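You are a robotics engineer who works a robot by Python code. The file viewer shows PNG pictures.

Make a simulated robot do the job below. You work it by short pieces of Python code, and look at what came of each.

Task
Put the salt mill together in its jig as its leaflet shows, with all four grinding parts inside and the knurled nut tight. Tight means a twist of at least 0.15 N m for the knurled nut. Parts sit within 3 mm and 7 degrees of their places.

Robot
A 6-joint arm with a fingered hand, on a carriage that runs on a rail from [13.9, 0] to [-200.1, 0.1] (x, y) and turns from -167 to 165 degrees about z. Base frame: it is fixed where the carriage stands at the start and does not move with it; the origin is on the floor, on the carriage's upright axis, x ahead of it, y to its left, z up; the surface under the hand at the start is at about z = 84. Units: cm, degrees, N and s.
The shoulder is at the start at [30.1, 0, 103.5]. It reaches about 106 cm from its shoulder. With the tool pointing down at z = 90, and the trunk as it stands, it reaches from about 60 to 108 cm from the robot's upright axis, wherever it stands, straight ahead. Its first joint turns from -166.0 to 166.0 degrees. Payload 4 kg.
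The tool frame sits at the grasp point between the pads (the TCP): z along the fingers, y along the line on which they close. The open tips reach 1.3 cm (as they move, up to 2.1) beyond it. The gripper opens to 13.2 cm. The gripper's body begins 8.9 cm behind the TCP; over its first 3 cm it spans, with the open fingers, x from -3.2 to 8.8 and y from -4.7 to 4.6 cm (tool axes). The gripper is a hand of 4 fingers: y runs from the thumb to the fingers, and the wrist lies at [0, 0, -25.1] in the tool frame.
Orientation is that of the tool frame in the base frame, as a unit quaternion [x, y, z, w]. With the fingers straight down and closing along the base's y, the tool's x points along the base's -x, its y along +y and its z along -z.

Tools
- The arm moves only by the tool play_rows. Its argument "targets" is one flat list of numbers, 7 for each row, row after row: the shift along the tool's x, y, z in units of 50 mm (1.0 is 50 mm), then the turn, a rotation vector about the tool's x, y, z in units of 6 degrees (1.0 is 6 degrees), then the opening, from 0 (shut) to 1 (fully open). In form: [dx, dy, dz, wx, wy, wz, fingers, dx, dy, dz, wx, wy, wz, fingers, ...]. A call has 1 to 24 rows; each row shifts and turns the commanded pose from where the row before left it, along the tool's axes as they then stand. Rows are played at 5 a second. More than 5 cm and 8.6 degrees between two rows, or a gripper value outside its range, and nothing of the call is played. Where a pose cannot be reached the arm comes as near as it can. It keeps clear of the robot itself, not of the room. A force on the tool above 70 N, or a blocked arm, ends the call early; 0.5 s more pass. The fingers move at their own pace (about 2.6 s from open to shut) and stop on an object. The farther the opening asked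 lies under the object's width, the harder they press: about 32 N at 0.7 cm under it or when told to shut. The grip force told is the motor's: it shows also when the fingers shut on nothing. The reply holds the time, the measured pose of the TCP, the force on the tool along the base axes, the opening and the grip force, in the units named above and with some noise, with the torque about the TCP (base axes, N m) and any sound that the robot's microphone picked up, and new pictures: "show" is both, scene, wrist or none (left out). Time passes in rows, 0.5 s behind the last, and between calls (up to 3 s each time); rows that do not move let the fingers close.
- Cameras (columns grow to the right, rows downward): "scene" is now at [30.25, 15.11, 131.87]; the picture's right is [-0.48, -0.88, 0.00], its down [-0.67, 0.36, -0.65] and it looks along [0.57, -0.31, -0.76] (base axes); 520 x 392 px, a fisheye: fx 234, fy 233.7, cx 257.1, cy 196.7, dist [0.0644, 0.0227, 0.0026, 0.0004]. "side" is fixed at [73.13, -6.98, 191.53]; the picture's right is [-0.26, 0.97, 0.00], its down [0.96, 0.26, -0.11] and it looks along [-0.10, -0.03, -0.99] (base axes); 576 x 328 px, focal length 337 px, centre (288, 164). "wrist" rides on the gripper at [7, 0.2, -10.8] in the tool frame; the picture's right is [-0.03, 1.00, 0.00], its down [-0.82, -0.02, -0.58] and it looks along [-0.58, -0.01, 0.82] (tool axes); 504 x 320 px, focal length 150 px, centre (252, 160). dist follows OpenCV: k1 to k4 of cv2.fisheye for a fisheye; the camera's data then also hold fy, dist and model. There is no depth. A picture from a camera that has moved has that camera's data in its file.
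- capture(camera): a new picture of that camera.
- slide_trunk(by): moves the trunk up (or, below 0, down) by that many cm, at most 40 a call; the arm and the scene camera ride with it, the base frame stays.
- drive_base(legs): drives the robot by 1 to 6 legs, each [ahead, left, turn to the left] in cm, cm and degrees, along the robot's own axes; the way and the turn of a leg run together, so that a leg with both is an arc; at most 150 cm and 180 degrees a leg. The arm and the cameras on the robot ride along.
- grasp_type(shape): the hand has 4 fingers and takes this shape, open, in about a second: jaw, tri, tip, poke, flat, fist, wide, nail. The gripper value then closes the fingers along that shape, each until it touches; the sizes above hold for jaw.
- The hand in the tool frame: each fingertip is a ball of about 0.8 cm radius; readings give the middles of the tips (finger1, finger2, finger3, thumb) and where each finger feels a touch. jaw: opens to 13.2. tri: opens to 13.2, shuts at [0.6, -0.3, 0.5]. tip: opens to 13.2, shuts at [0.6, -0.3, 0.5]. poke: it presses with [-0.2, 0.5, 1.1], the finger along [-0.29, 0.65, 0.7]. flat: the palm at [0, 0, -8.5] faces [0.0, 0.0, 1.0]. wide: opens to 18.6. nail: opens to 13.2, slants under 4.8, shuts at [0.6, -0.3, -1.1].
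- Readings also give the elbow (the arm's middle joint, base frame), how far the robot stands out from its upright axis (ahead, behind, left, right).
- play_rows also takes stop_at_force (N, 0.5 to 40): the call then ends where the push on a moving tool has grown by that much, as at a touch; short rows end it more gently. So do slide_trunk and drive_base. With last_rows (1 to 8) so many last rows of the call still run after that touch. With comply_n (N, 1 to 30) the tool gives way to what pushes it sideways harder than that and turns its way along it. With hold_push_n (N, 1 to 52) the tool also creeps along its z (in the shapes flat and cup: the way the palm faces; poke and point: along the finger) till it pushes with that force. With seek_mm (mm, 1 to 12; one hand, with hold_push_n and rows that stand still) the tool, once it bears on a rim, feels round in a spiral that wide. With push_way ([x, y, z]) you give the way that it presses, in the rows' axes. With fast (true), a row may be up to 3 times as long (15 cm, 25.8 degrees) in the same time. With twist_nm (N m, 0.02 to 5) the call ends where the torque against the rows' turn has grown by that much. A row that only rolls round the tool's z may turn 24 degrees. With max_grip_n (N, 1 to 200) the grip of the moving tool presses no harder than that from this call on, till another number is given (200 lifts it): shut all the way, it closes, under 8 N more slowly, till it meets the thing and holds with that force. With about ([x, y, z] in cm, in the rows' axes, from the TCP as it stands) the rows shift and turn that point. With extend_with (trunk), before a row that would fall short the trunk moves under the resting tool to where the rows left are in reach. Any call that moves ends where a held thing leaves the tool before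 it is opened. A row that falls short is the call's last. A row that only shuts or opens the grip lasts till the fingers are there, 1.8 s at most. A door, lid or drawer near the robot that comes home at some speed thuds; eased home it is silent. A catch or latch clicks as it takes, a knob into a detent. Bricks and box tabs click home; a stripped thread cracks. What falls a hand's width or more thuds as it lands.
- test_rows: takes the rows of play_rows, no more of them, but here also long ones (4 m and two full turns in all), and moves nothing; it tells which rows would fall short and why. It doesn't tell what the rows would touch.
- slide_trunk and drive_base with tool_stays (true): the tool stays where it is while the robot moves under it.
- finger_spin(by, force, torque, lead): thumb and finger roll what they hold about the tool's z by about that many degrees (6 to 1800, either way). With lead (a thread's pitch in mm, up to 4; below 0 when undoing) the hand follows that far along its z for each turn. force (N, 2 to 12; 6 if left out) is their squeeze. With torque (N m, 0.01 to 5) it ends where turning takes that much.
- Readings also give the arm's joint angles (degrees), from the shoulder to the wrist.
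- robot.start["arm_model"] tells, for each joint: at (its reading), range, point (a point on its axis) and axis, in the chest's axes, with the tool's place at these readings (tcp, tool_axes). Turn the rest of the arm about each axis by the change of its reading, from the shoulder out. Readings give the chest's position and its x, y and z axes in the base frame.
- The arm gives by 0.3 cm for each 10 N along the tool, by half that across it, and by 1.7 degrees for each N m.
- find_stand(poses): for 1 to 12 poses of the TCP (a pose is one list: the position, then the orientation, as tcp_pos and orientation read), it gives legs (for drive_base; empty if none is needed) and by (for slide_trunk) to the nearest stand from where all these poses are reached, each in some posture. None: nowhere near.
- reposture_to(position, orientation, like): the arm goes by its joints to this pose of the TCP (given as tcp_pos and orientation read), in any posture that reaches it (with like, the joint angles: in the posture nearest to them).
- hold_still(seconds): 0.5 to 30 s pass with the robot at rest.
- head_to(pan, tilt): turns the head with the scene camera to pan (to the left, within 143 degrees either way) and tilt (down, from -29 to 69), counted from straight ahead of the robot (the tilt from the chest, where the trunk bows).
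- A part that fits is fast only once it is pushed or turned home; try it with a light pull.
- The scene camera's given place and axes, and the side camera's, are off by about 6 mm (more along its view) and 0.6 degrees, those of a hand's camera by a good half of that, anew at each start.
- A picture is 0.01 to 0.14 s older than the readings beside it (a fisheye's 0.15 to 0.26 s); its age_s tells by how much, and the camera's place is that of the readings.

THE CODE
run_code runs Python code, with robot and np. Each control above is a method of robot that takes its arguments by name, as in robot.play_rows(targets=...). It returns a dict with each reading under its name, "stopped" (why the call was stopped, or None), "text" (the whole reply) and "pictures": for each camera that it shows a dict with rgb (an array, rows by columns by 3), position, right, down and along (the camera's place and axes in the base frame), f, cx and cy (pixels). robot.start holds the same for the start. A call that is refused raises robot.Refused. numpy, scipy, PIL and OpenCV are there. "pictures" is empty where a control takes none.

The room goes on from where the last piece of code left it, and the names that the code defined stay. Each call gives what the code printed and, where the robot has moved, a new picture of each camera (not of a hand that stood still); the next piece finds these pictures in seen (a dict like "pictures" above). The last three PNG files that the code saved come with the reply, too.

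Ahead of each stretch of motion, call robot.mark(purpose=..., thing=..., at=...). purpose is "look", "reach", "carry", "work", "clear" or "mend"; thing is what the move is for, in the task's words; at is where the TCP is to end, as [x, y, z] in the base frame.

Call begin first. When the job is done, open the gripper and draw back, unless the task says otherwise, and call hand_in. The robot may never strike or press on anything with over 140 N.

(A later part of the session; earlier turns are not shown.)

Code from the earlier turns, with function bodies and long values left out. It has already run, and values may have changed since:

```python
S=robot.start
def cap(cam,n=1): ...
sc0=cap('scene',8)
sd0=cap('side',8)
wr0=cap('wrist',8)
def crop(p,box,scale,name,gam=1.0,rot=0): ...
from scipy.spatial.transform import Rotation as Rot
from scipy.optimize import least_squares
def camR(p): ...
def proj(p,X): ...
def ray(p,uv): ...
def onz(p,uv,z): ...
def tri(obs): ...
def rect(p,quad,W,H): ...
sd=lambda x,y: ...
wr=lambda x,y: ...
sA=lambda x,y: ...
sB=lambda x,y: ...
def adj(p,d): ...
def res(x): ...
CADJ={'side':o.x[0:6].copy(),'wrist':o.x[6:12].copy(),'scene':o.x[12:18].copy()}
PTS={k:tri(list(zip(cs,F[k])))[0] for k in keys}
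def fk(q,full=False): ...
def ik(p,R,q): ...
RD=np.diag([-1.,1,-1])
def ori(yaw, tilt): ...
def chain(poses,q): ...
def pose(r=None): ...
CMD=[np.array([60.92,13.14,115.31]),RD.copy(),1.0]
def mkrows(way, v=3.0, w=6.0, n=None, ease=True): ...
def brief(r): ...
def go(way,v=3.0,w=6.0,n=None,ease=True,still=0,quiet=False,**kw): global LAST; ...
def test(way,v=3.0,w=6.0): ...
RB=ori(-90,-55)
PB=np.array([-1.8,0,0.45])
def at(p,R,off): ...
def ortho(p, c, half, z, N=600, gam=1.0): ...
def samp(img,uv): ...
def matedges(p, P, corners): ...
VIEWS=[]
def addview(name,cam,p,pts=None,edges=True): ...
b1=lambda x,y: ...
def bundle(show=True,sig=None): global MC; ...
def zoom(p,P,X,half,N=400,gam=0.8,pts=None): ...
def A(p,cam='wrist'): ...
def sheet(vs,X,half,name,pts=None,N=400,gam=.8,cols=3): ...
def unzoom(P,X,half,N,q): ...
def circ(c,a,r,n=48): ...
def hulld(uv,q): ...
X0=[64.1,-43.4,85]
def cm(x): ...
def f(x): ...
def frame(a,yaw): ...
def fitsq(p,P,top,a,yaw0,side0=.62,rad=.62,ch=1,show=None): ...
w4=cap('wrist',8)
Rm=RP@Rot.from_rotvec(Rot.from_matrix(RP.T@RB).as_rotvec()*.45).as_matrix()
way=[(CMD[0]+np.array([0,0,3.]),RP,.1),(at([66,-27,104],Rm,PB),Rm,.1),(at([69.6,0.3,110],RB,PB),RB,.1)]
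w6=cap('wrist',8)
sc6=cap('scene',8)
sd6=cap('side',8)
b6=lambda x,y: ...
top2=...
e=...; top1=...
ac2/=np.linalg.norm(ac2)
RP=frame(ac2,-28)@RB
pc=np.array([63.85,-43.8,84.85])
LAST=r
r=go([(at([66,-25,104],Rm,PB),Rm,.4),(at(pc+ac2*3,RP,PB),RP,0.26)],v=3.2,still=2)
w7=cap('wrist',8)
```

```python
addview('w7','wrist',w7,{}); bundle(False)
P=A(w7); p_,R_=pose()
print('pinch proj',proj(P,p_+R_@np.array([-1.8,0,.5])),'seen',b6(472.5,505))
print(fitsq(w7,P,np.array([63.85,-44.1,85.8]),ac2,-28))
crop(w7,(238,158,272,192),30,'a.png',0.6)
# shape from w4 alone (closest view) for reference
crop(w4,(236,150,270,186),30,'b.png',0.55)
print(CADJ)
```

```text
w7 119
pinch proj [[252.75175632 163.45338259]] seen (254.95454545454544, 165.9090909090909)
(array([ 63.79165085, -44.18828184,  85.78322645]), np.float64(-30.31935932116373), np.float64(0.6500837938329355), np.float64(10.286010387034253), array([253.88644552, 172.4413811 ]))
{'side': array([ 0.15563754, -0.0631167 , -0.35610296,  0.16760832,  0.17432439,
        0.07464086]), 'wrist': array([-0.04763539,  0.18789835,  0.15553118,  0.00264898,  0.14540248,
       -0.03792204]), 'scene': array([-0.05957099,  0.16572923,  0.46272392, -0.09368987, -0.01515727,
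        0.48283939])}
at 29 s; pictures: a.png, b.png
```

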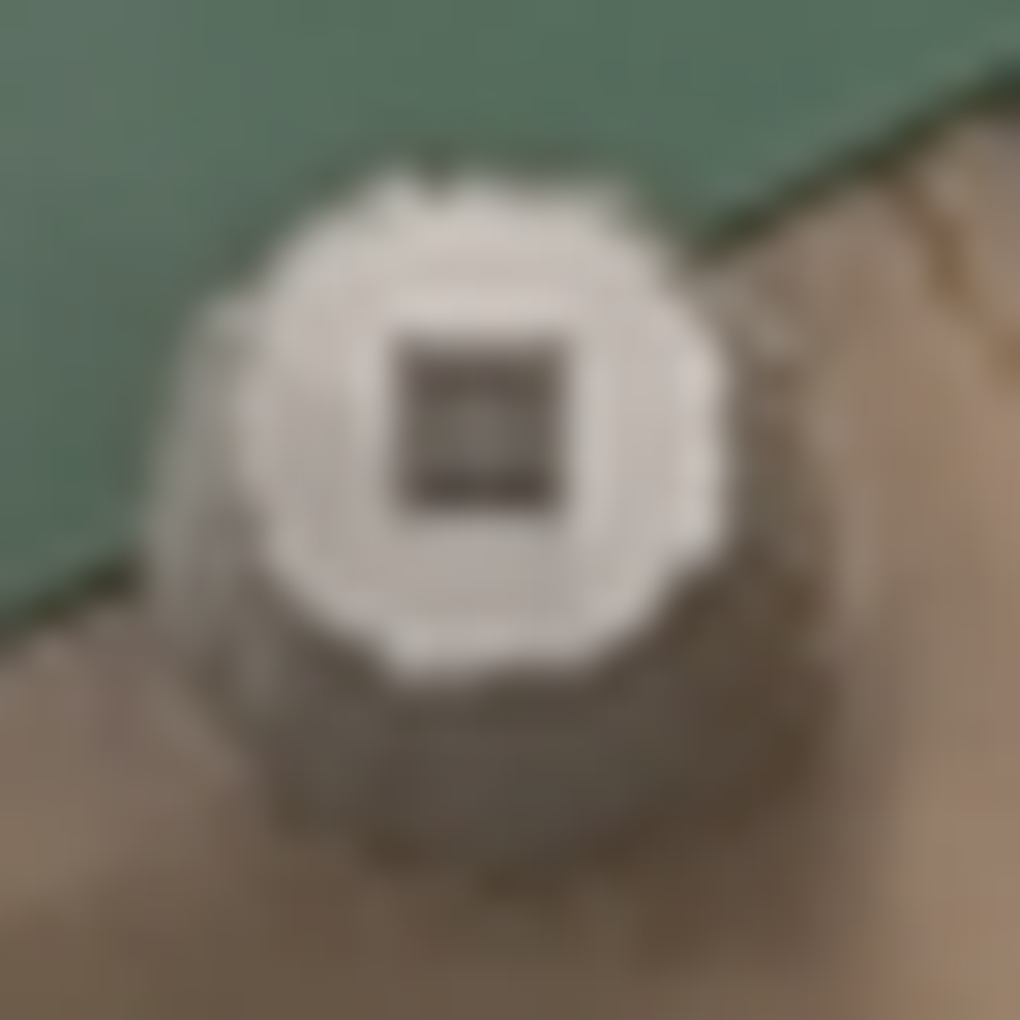

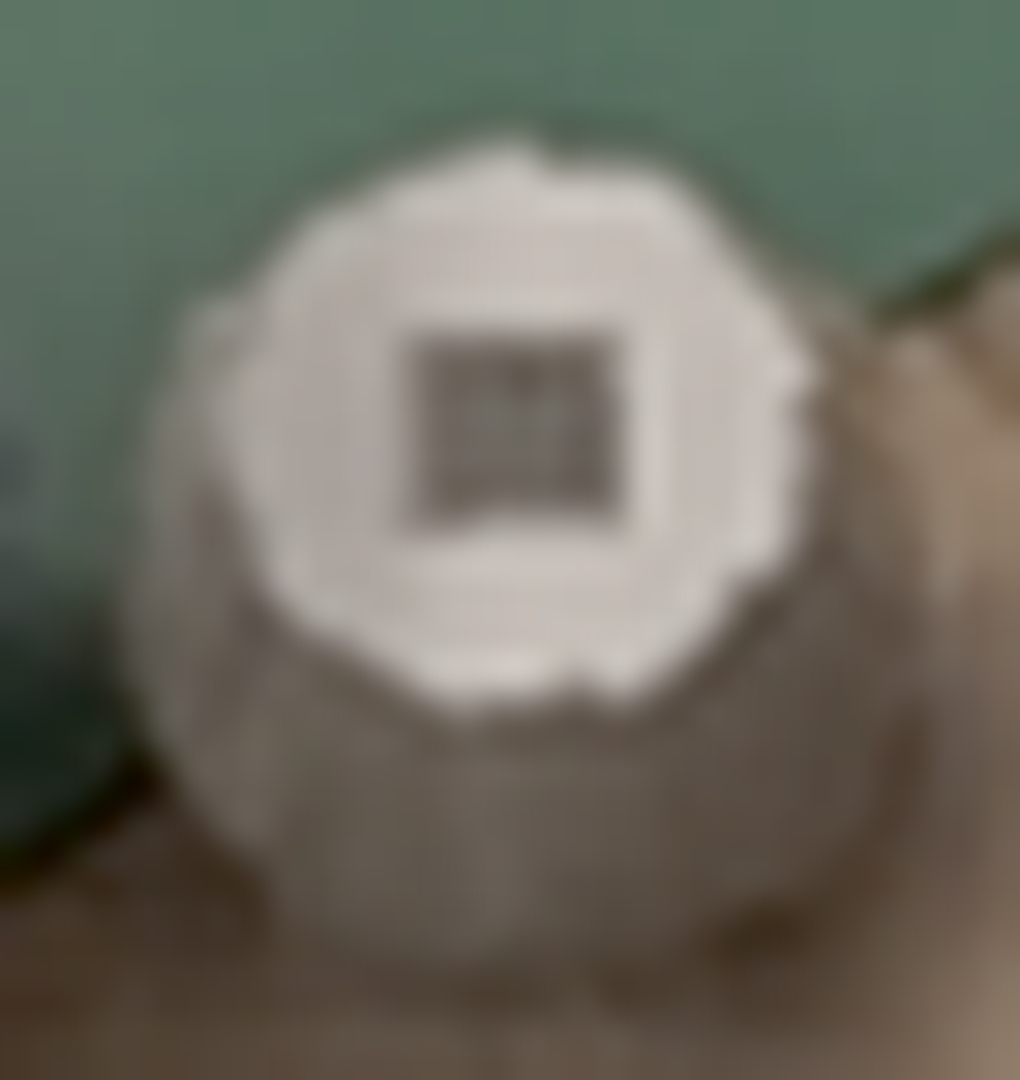

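```python
def fitcone(P,topuv,silq,x0,ztop=None,rb=1.27,h=1.8):
    def f(x):
        a=np.array([x[3],x[4],1]); a/=np.linalg.norm(a)
        M=np.vstack([circ(x[:3],a,.9),circ(x[:3]-a*h,a,rb)])
        return np.r_[(proj(P,x[:3])[0]-topuv)/.1,hulld(proj(P,M),np.array(silq))/.4,(x[2]-ztop)/.03]
    o=least_squares(f,x0); return o.x,o.fun
z7=lambda x,y:(238+x/30,158+y/30)
x,fn=fitcone(P,np.array(z7(481,430)),[z7(*q) for q in [(145,540),(160,420),(190,700),(270,800),(400,860),(520,875),(700,820),(810,700),(845,520),(810,360),(215,290)]],[63.8,-44.2,85.8,0,-.2],85.78)
print(x.round(3),np.degrees(np.arctan(x[3:])),fn.round(1))
z4=lambda x,y:(236+x/30,150+y/30)
x4,fn=fitcone(A(w4),np.array(z4(515,432)),[z4(*q) for q in [(125,600),(145,450),(165,780),(270,890),(400,970),(520,985),(720,915),(880,760),(925,560),(880,400),(195,310)]],[64.3,-43.7,85.8,0,-.2],85.85)
print(x4.round(3),np.degrees(np.arctan(x4[3:])),fn.round(1))
def toolpt(P,uv,off):
    p_,R_=pose(); X=p_+R_@off; d=ray(P,uv); X2=P['position']+d*np.linalg.norm(X-P['position']); return R_.T@(X2-p_)
PBe=toolpt(P,(254.95,165.7),np.array([-1.8,0,.5])); print(PBe)
```

```text
[ 6.3802e+01 -4.4193e+01  8.5815e+01 -2.2000e-02 -1.8000e-01] [ -1.23388908 -10.18674427] [-0.7 -0.2  2.5  3.5  1.5  1.2  0.3  0.5  1.4  2.1  2.4  4.   4.3  1.2]
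[ 6.4305e+01 -4.3729e+01  8.5893e+01 -1.3000e-02 -2.6500e-01] [ -0.73914191 -14.83210223] [-0.8 -0.1  1.7  3.   1.7  0.5  1.2  0.9 -0.3  1.2  2.6  3.6  3.8  1.4]
[-1.97556947  0.20570945  0.36912507]
at 29 s; pictures: none, as the robot has not moved
```

```python
ac2=np.array([-.015,-.18,1]); ac2/=np.linalg.norm(ac2)
RP=frame(ac2,-30)@RB
pc=np.array([63.80,-44.19,85.79])-ac2*1.05
err=np.array([.04,.12,0])
r=go([(at(pc+ac2*.6,RP,PBe)-err,RP,0.26),(at(pc,RP,PBe)-err,RP,0.26)],v=0.5,w=4,stop_at_force=2.0,still=2)
w8=cap('wrist',8)
crop(w8,(212,120,302,210),11,'a.png',0.7)
p_,R_=pose(); print([ (p_+R_@np.array(t)).round(2) for t in r['fingertips']])
```

```text
{'stopped': "stopped in row 9: the force on the tool changed by as much as was asked; the commanded pose now lies on the row's line, as far along as the tool got", 'time': 31.7, 'tcp_pos': [63.94, -43.52, 86.9], 'contact_force': [0.2, 0.1, 0.5], 'torque': [-0.01, -0.02, 0.01], 'width': 3.45, 'grasp_force': 0.0, 'fingertips': [[1.78, 2.51, 0.44], [-1.78, 2.5, 0.54], [-1.82, -2.51, 0.51], [1.8, -2.43, 0.55]], 'joint angles': [69.8, 59.4, 0.0, 75.8, 42.1, 96.9, -53.4]}
   > touch: [-, [-2.33, 2.45, 1.41], -, -]
   > joints allow a turn about the tool's z of: [220.0, -110.0]
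   > stopped in row 9: the force on the tool changed by as much as was asked; the commanded pose now lies on the row's line, as far along as the tool got
   err [-0.04  0.12  0.19] [-0.05  0.15  0.18]
[array([ 66.79, -43.79,  88.11]), array([ 65.84, -44.93,  84.87]), array([ 61.47, -42.51,  85.24]), array([ 62.55, -41.27,  88.46])]
at 32 s; pictures: scene, wrist, side, a.png
```

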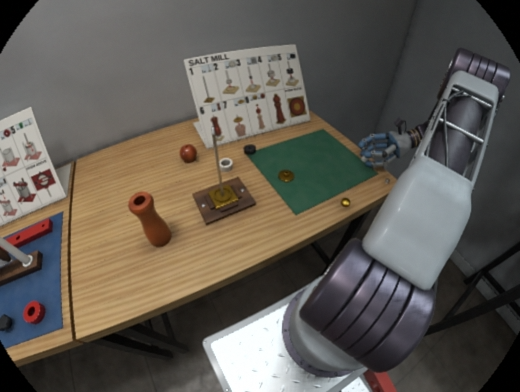

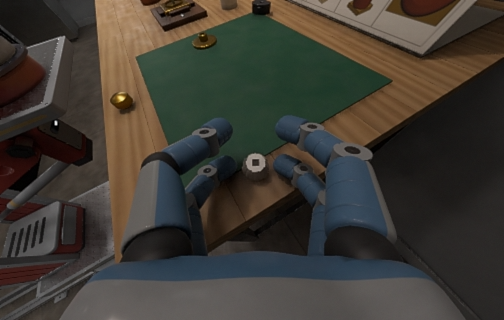

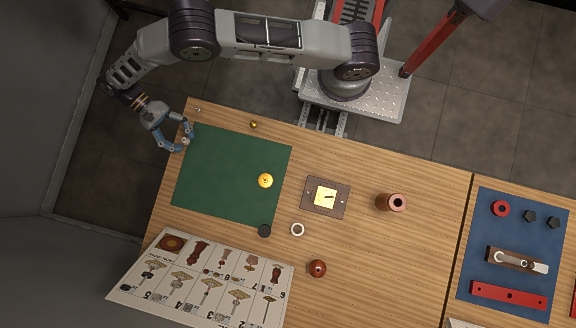

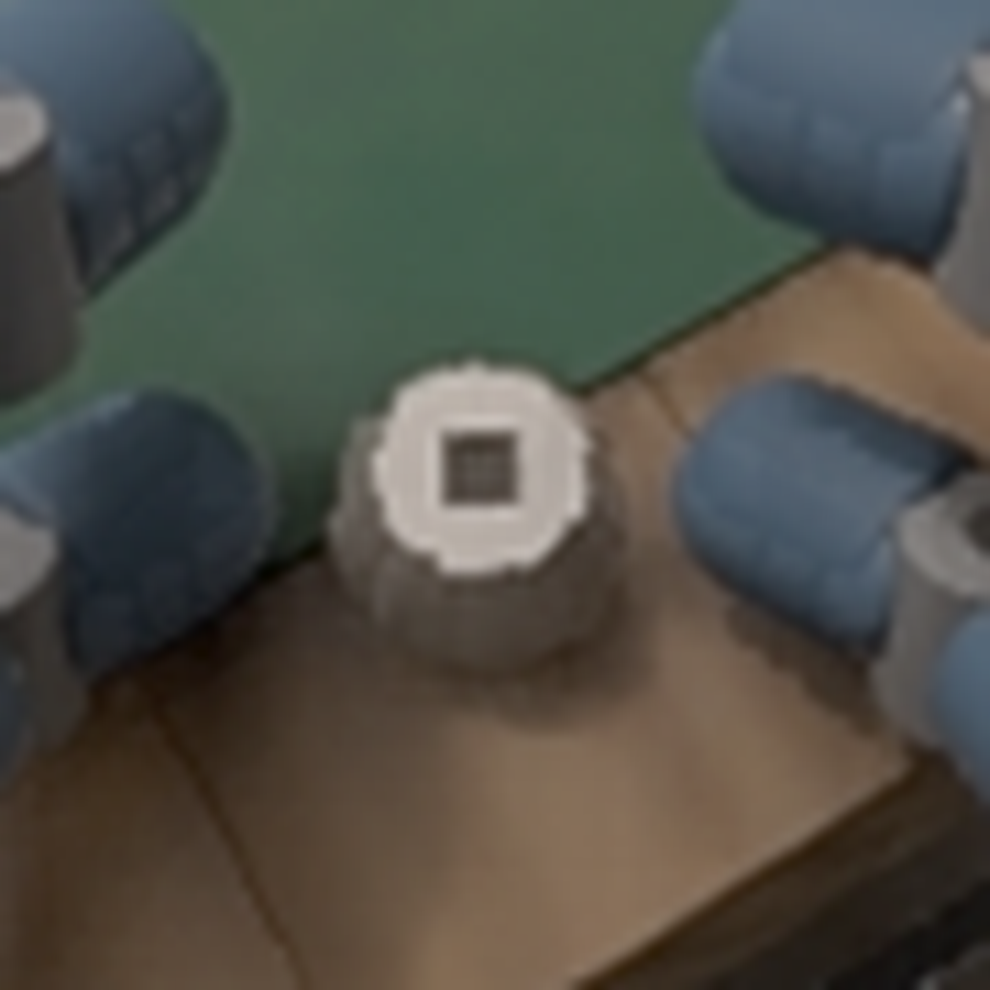

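```python
def rows_(rows,**kw):
    global LAST
    r=robot.play_rows(targets=[float(x) for x in np.ravel(rows)],**kw); LAST=r; CMD[2]=float(rows[-1][6]); brief(r); return r
CMD[1]=RP
r=rows_([[0,0,0,0,0,0,.1]],max_grip_n=5)
w9=cap('wrist',8)
crop(w9,(212,120,302,210),11,'a.png',0.7)
```

```text
{'stopped': None, 'time': 36.8, 'tcp_pos': [63.94, -43.53, 86.89], 'contact_force': [0.2, -0.2, -0.3], 'torque': [0.0, -0.05, -0.02], 'width': 1.94, 'grasp_force': 5.2, 'fingertips': [[1.8, 1.0, 0.18], [-1.85, 1.99, 0.53], [-1.81, -1.94, 0.53], [1.85, -1.2, 0.38]], 'joint angles': [69.8, 59.4, 0.0, 75.8, 42.1, 96.9, -53.3]}
   > mean force: [-0.09, -0.03, -0.03]
   > touch: [-, [-1.9, 1.36, 0.55], [-1.93, -1.26, 0.46], -]
   > joints allow a turn about the tool's z of: [220.0, -110.0]
at 38 s; pictures: scene, wrist, side, a.png
```

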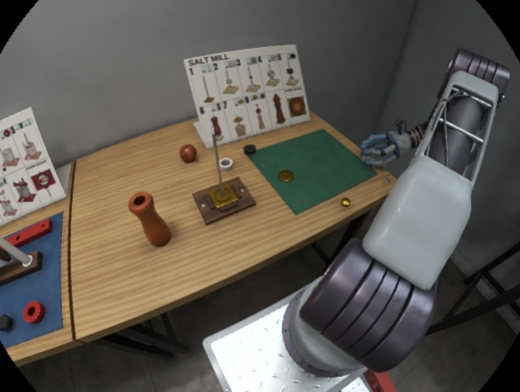

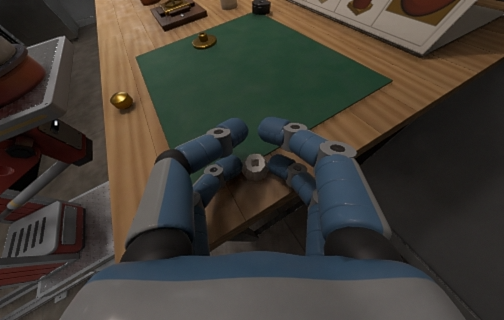

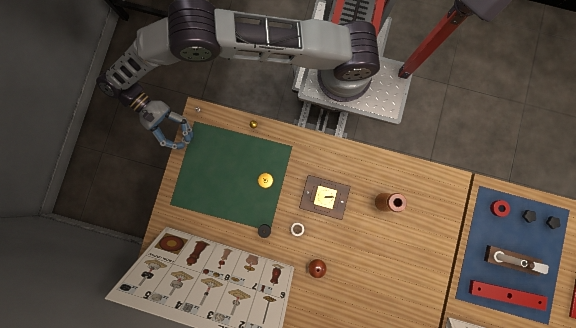

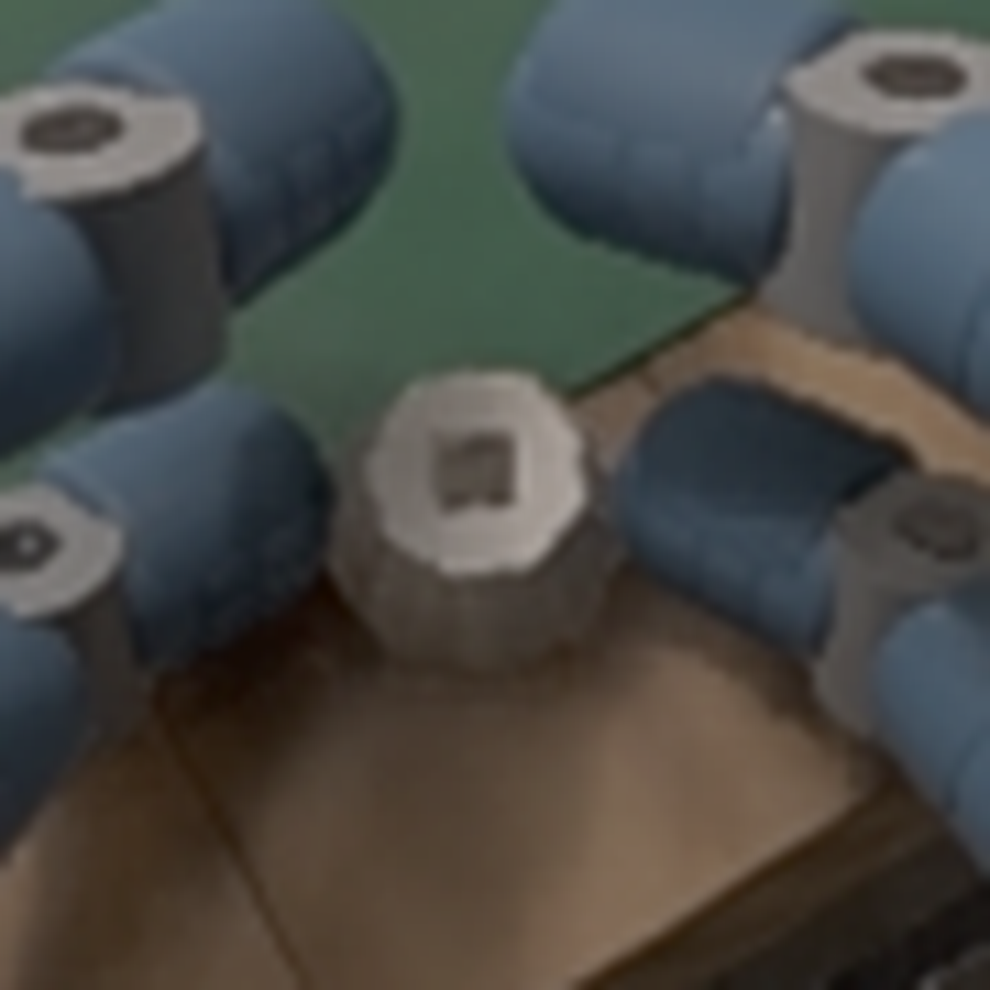

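```python
robot.mark(purpose='carry',thing='grinding cone',at=at([69.6,3.95,87.2],RB,PB).round(1).tolist())
r=go([(CMD[0]+np.array([0,0,2.]),RP,.1)],n=4)
w10=cap('wrist',8)
crop(w10,(212,120,302,210),11,'a.png',0.7)
```

```text
{'stopped': None, 'time': 39.0, 'tcp_pos': [63.99, -43.56, 88.8], 'contact_force': [0.3, 0.3, -0.5], 'torque': [-0.04, -0.01, -0.01], 'width': 1.94, 'grasp_force': 5.0, 'fingertips': [[1.8, 1.0, 0.18], [-1.85, 1.99, 0.53], [-1.81, -1.94, 0.53], [1.85, -1.2, 0.38]], 'joint angles': [69.8, 57.5, 0.0, 76.2, 42.2, 98.0, -52.3]}
   > touch: [-, [-1.94, 1.34, 0.54], [-1.86, -1.35, 0.48], -]
   > joints allow a turn about the tool's z of: [220.0, -120.0]
   err [ 0.05 -0.04 -0.1 ] [0.   0.18 0.09]
at 40 s; pictures: scene, wrist, side, a.png
```

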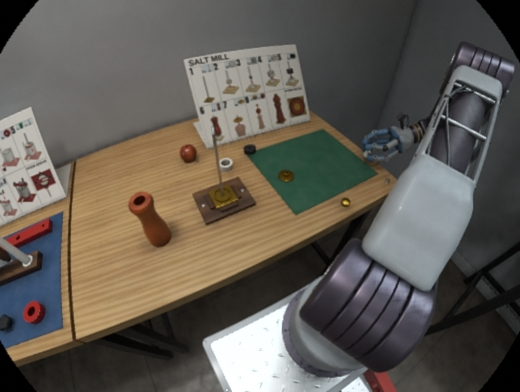

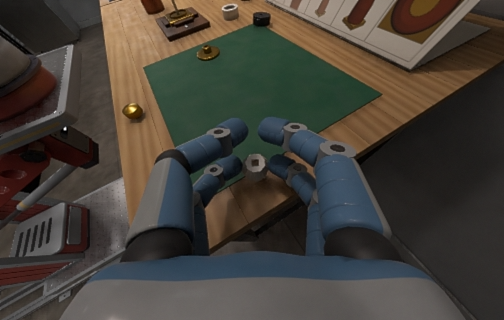

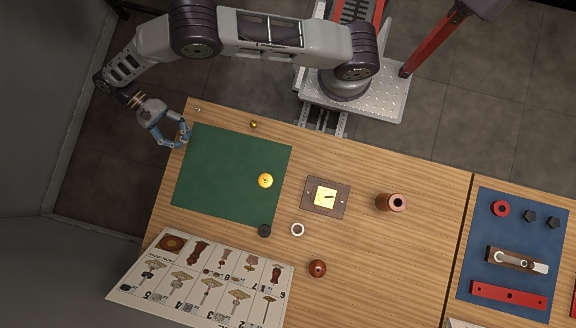

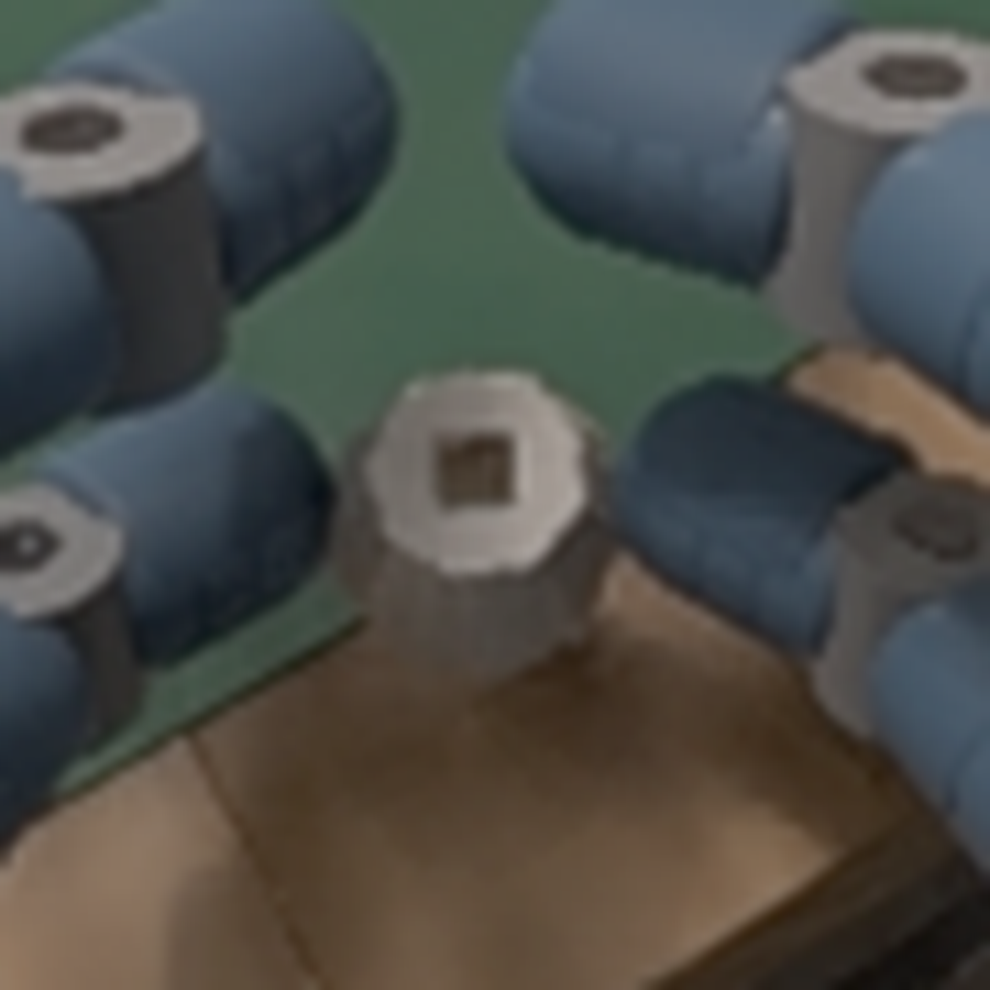

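```python
Rm=RP@Rot.from_rotvec(Rot.from_matrix(RP.T@RB).as_rotvec()*.45).as_matrix()
way=[(at([66,-27,103],Rm,PBe),Rm,.1),(at([69.6,0.9,108.7],RB,PBe),RB,.1)]
r=go(way,v=2.8,still=2)
w11=cap('wrist',10); sc11=cap('scene',10)
crop(w11,(212,120,302,210),11,'a.png',0.8)
crop(sc11,(190,90,270,170),12,'b.png',0.7)
```

```text
{'stopped': None, 'time': 46.6, 'tcp_pos': [69.45, 1.6, 110.41], 'contact_force': [-0.5, 0.3, -0.8], 'torque': [0.02, 0.04, 0.02], 'width': 1.93, 'grasp_force': 4.9, 'fingertips': [[1.8, 1.0, 0.18], [-1.85, 1.99, 0.53], [-1.81, -1.94, 0.53], [1.85, -1.2, 0.38]], 'joint angles': [25.7, 10.0, 0.0, 117.3, 47.7, 86.1, -44.0]}
   > mean force: [-0.11, -0.06, -0.04]
   > touch: [-, [-1.85, 1.43, 0.54], [-1.92, -1.35, 0.49], -]
   > joints allow a turn about the tool's z of: [210.0, -120.0]
   err [ 0.06 -0.13 -0.12] [-0.09  0.18  0.  ]
at 49 s; pictures: scene, wrist, side, a.png, b.png
```

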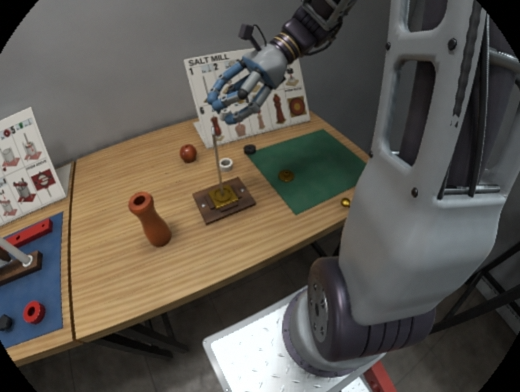

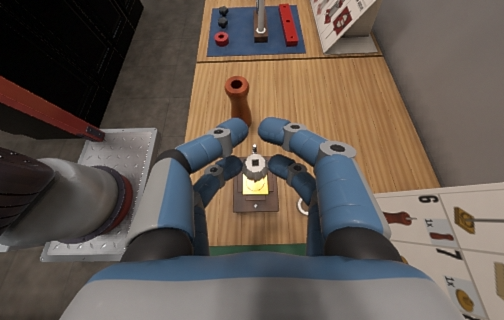

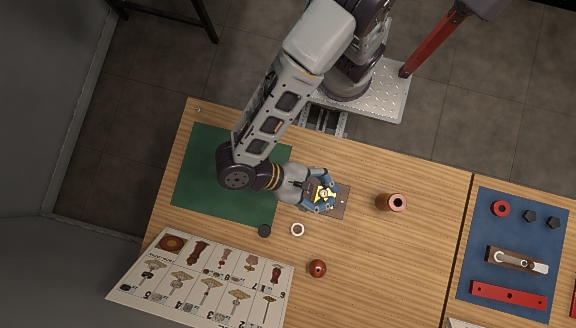

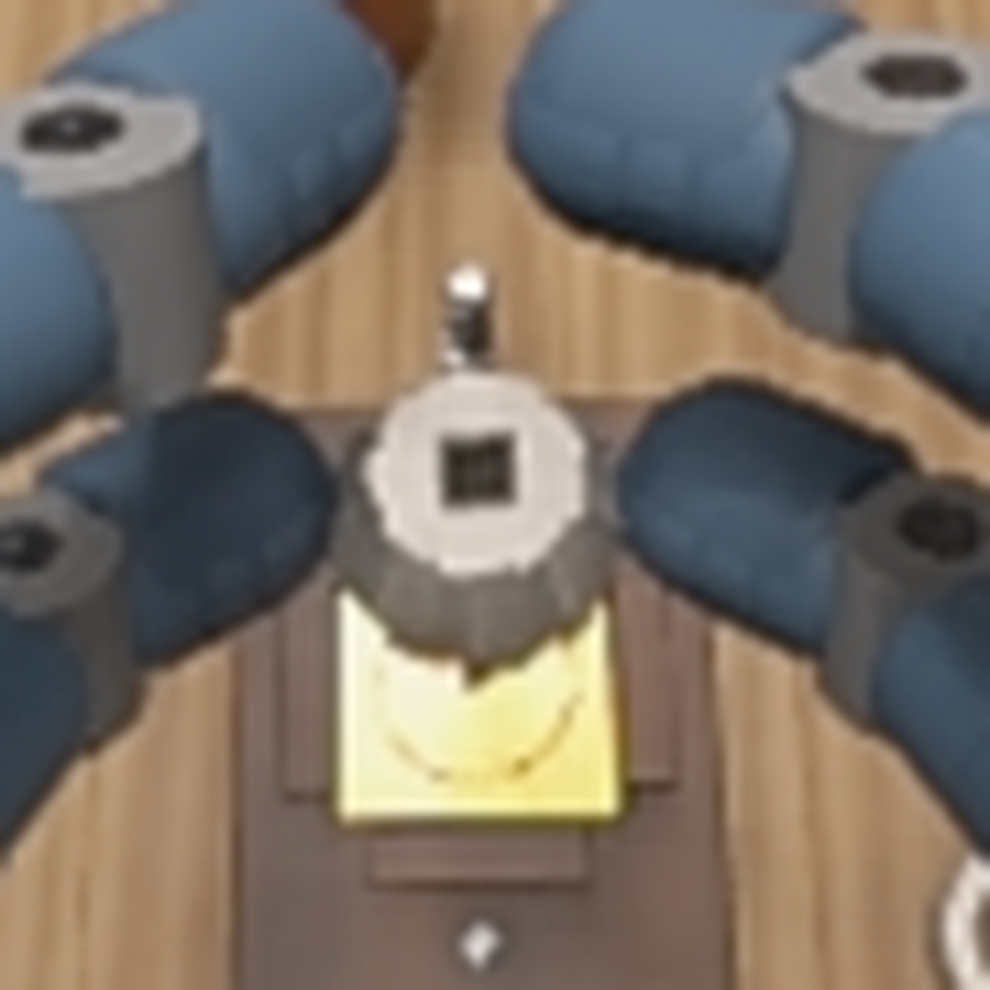

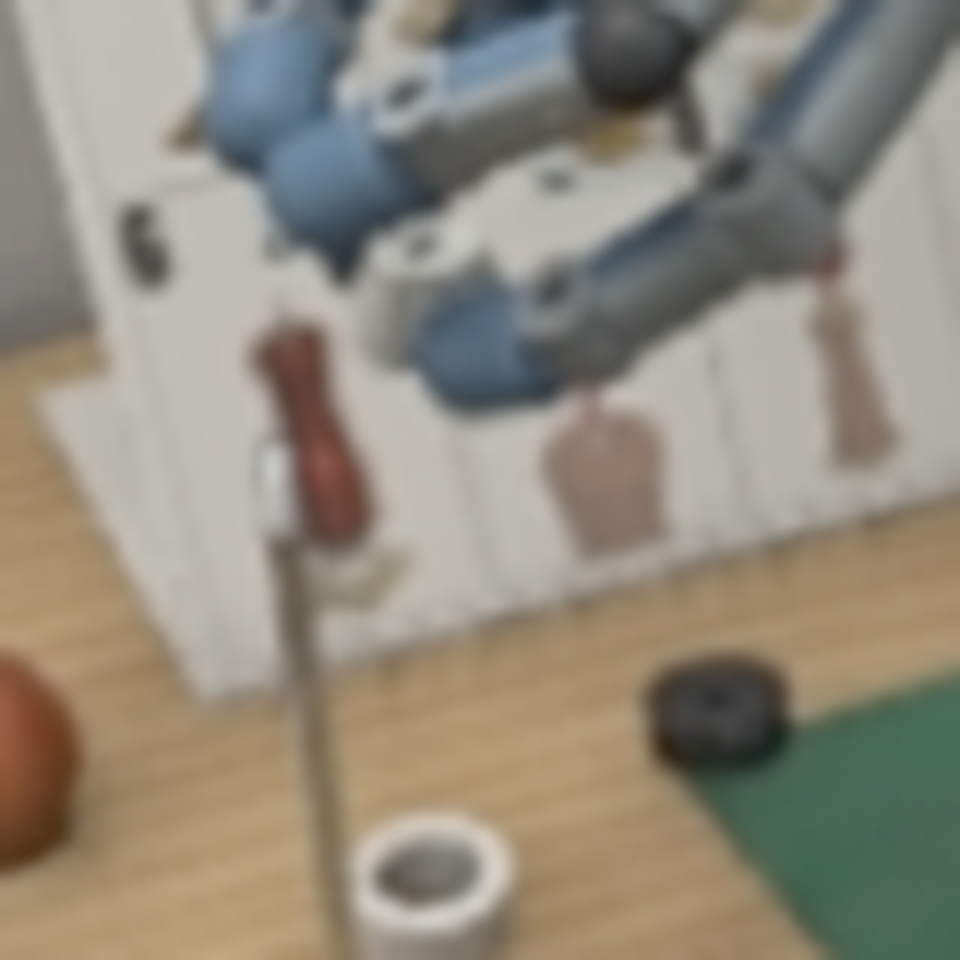

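```python
addview('w8','wrist',w8,{}); addview('w10','wrist',w10,{})
addview('w11','wrist',w11,{'s1':b6(480,944),'tip':b6(467,284)})
bundle(False); print(CADJ['wrist'].round(2),PTS['tip'].round(2),PTS['foot'].round(2))
def incam(P,X): return camR(P)@(np.array(X)-P['position'])
def fromcam(P,c): return P['position']+camR(P).T@c
s7=fitsq(w7,A(w7),np.array([63.8,-44.19,85.79]),ac2,-30); s8=fitsq(w8,A(w8),np.array([63.8,-44.19,85.79]),ac2,-30); print(s7,s8)
ctop=incam(A(w8),s8[0]); print('top in cam',ctop)
P=A(w11); T=fromcam(P,ctop); s11=fitsq(w11,P,T,np.array([0,0,1.]),0); print(T,s11)
crop(w11,(238,140,272,186),24,'a.png',0.8)
print('tip',onz(P,b6(467,284),PTS['tip'][2]))
print('scene check',proj(A(sc11,'scene'),s11[0]),(190+423/12,90+245/12))
print(tri([(P,s11[4]),(A(sc11,'scene'),(190+423/12,90+245/12))]))
```

```text
w8 121
w10 118
w11 32
[-0.01  0.19  0.1   0.09  0.15 -0.07] [ 69.67   4.   106.56] [69.68  3.98 86.09]
(array([ 63.80679048, -44.23973881,  85.78114887]), np.float64(-30.406869300184475), np.float64(0.6520370041643182), np.float64(11.518433341996252), array([253.85700612, 172.42290045])) (array([ 63.89559941, -44.17451692,  85.79422094]), np.float64(-30.13810663226005), np.float64(0.6295024976167211), np.float64(5.058867754475872), array([255.80112295, 162.60757988]))
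top in cam [ 0.34099536  0.23392367 13.42048297]
[ 69.74488297   1.03972458 109.4424527 ] (array([ 69.71173467,   1.02462454, 109.4424527 ]), np.float64(1.9710249373227566), np.float64(0.5967314160583439), np.float64(6.77604522994859), array([255.43596802, 162.77610672]))
tip [ 69.6731707    4.04574917 106.56012909]
scene check [[225.31178528 110.44307456]] (225.25, 110.41666666666667)
(array([ 69.71470372,   1.02932017, 109.4464985 ]), [array([ 0. , -0.1]), array([0., 0.])])
at 49 s; pictures: a.png
```

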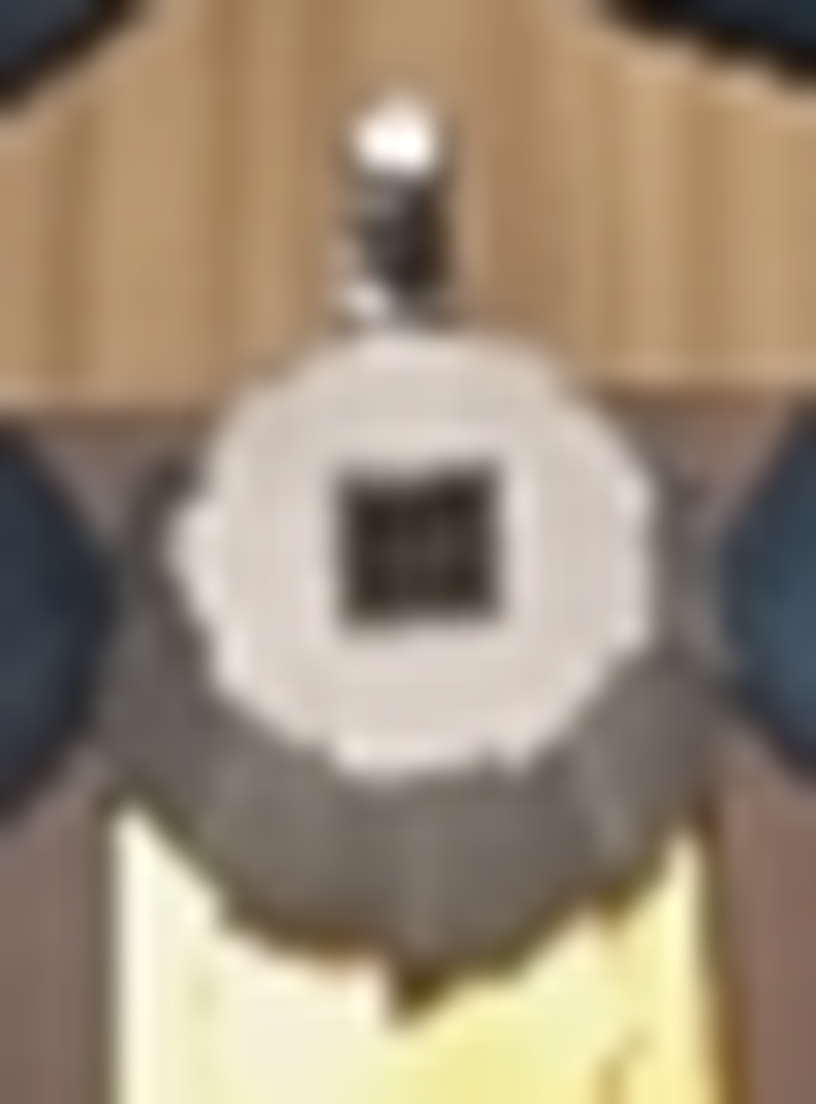

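```python
def rz(d): return Rot.from_euler('z',d,degrees=True).as_matrix()
def moveobj(Xnow,Xto,dR=np.eye(3)):
    # commanded pose that takes the held point Xnow to Xto (both as the camera sees them) and turns it by dR
    p_,R_=pose(); off=R_.T@(np.array(Xnow)-p_); Rn=dR@CMD[1]
    return CMD[0]+(np.array(Xto)-np.array(Xnow))+CMD[1]@off-Rn@off,Rn
p1,R1=moveobj(s11[0],[69.67,4.03,108.9],rz(-1.5))
r=go([(p1,R1,.1)],v=1.0,still=2)
w12=cap('wrist',10); sc12=cap('scene',10)
addview('w12','wrist',w12,{})
P=A(w12); s12=fitsq(w12,P,fromcam(P,incam(A(w11),s11[0])),np.array([0,0,1.]),0); print(s12)
crop(w12,(212,135,302,225),11,'a.png',0.8)
crop(sc12,(190,90,250,150),16,'b.png',0.8)
print(proj(P,[PTS['s1'],PTS['foot']]),proj(A(sc12,'scene'),s12[0]))
```

```text
{'stopped': None, 'time': 52.6, 'tcp_pos': [69.44, 4.66, 109.91], 'contact_force': [-0.1, 0.0, 0.0], 'torque': [-0.01, 0.0, -0.04], 'width': 1.93, 'grasp_force': 4.9, 'fingertips': [[1.8, 1.0, 0.18], [-1.85, 1.99, 0.53], [-1.81, -1.94, 0.53], [1.85, -1.2, 0.38]], 'joint angles': [22.3, 8.4, 0.0, 120.5, 50.6, 82.2, -42.4]}
   > mean force: [0.03, -0.16, -0.51]
   > touch: [-, [-1.93, 1.36, 0.62], [-1.87, -1.36, 0.53], -]
   > joints allow a turn about the tool's z of: [210.0, -130.0]
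   err [ 0.07 -0.08 -0.08] [-0.05  0.17 -0.24]
w12 0
(array([ 69.55529075,   3.7910632 , 108.9346898 ]), np.float64(-1.2616546184199953), np.float64(0.5905049214766087), np.float64(7.157842353806257), array([255.40351642, 162.6443752 ]))
[[257.40247022 218.29065048]
 [256.34829599 192.85435797]] [[212.56126752 116.62315699]]
at 55 s; pictures: scene, wrist, side, a.png, b.png
```

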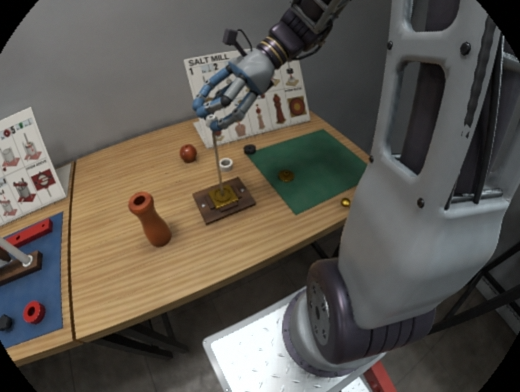

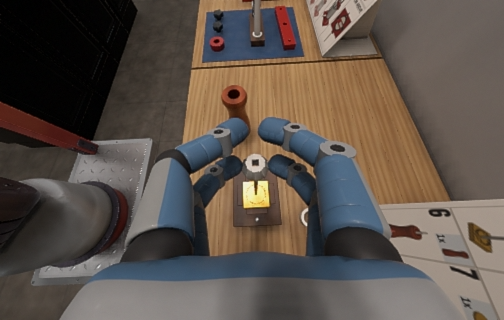

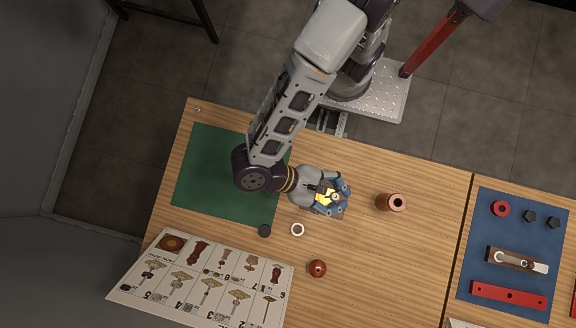

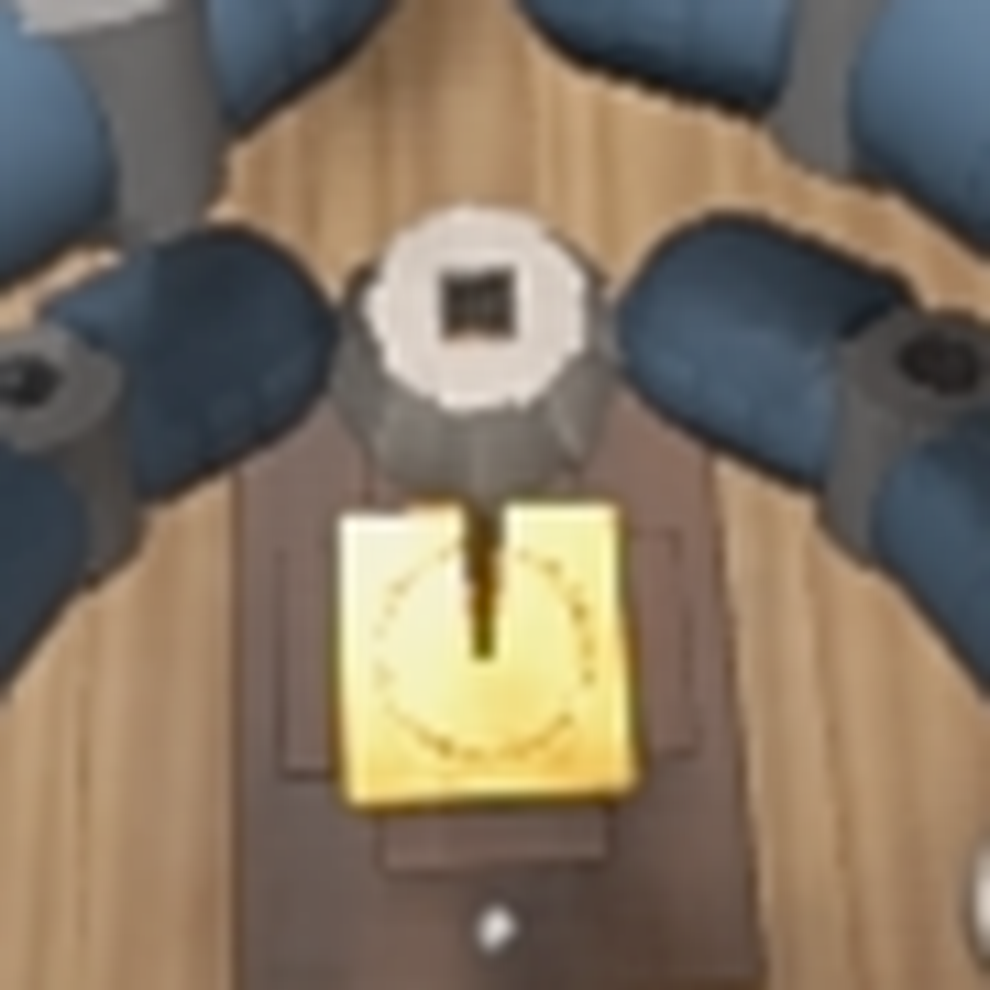

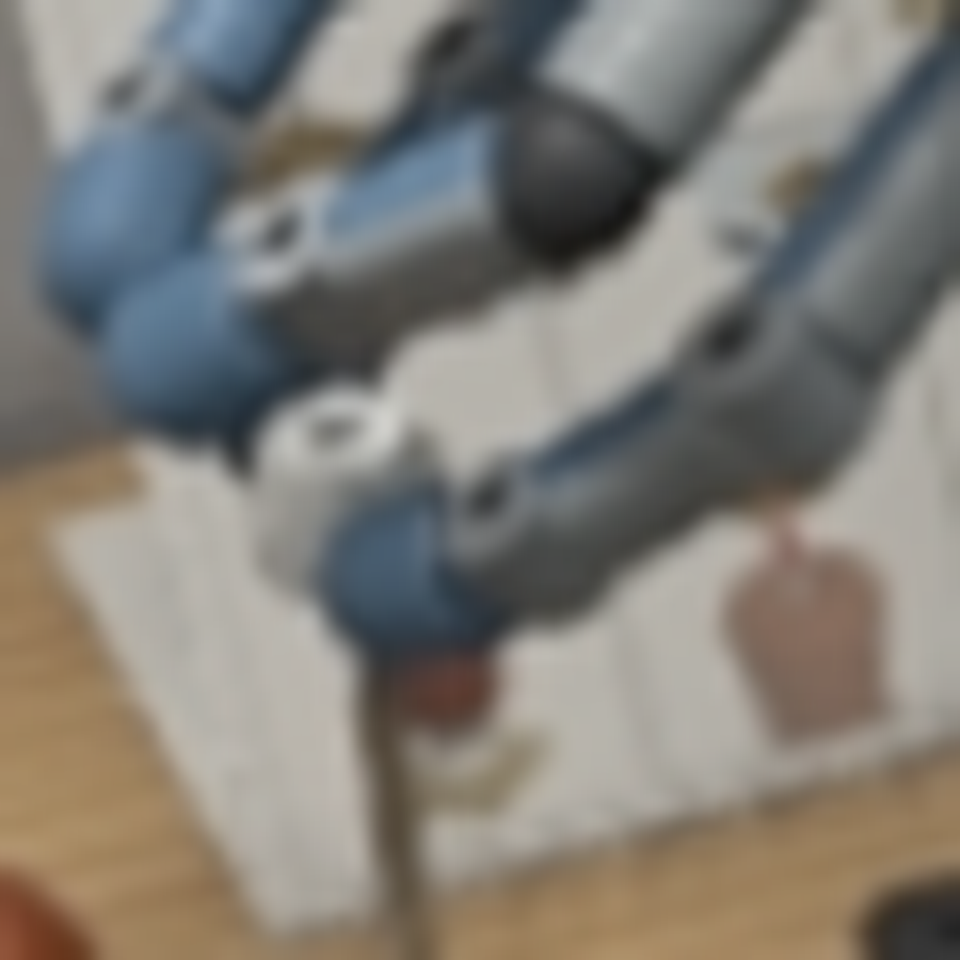

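```python
p_,R_=pose()
print('cam in tool',R_.T@(w12['position']-p_), (camR(w12)@R_).round(4))
print('start',RD.T@(wr0['position']-np.array(S['tcp_pos'])),(camR(wr0)@RD).round(4))
print({k:v for k,v in w12.items() if k!='rgb'}); print({k:v for k,v in w11.items() if k!='rgb'})
print({k:v for k,v in seen['wrist'].items() if k!='rgb'})
print(LAST['orientation'],fk(LAST['joint angles'])[0])
for k in ('scene',):
    print({a:v for a,v in sc12.items() if a!='rgb'})
print(robot.capture(camera='wrist').keys())
```

```text
cam in tool [  6.88940177   0.08517306 -10.91688091] [[-2.460e-02  9.997e-01  4.000e-04]
 [-8.159e-01 -1.990e-02 -5.779e-01]
 [-5.777e-01 -1.450e-02  8.161e-01]]
start [  6.92   0.15 -10.73] [[-2.500e-02  9.997e-01 -9.000e-04]
 [-8.158e-01 -2.090e-02 -5.780e-01]
 [-5.778e-01 -1.380e-02  8.160e-01]]
{'position': array([ 69.41,  -0.32, 121.82]), 'right': array([ 0.9987, -0.0442, -0.0233]), 'down': array([-0.0494, -0.9406, -0.3358]), 'along': array([-0.0072,  0.3366, -0.9417]), 'f': 149.6, 'cx': 252.0, 'cy': 160.0, 'age_s': 0.04}
{'position': array([ 69.63,  -3.1 , 122.32]), 'right': array([ 0.9996, -0.0177, -0.0201]), 'down': array([-0.0234, -0.941 , -0.3376]), 'along': array([-0.0129,  0.338 , -0.941 ]), 'f': 149.6, 'cx': 252.0, 'cy': 160.0, 'age_s': 0.019}
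{'position': array([ 69.41,  -0.32, 121.82]), 'right': array([ 0.9987, -0.0441, -0.0233]), 'down': array([-0.0494, -0.9406, -0.3358]), 'along': array([-0.0072,  0.3366, -0.9417]), 'f': 149.6, 'cx': 252.0, 'cy': 160.0, 'age_s': 0.039}
[0.637, 0.617, 0.33, -0.322] [ 69.49179018   4.7338395  109.85423803]
{'position': array([ 30.25,  15.11, 131.87]), 'right': array([-0.4765, -0.8792,  0.    ]), 'down': array([-0.6654,  0.3607, -0.6536]), 'along': array([ 0.5746, -0.3115, -0.7568]), 'f': 234.0, 'cx': 257.1, 'cy': 196.7, 'fy': 233.7, 'dist': array([0.0644, 0.0227, 0.0026, 0.0004]), 'model': 'fisheye', 'age_s': 0.212}
dict_keys(['stopped', 'text', 'taken', 'pictures'])
at 57 s; pictures: none, as the robot has not moved
```

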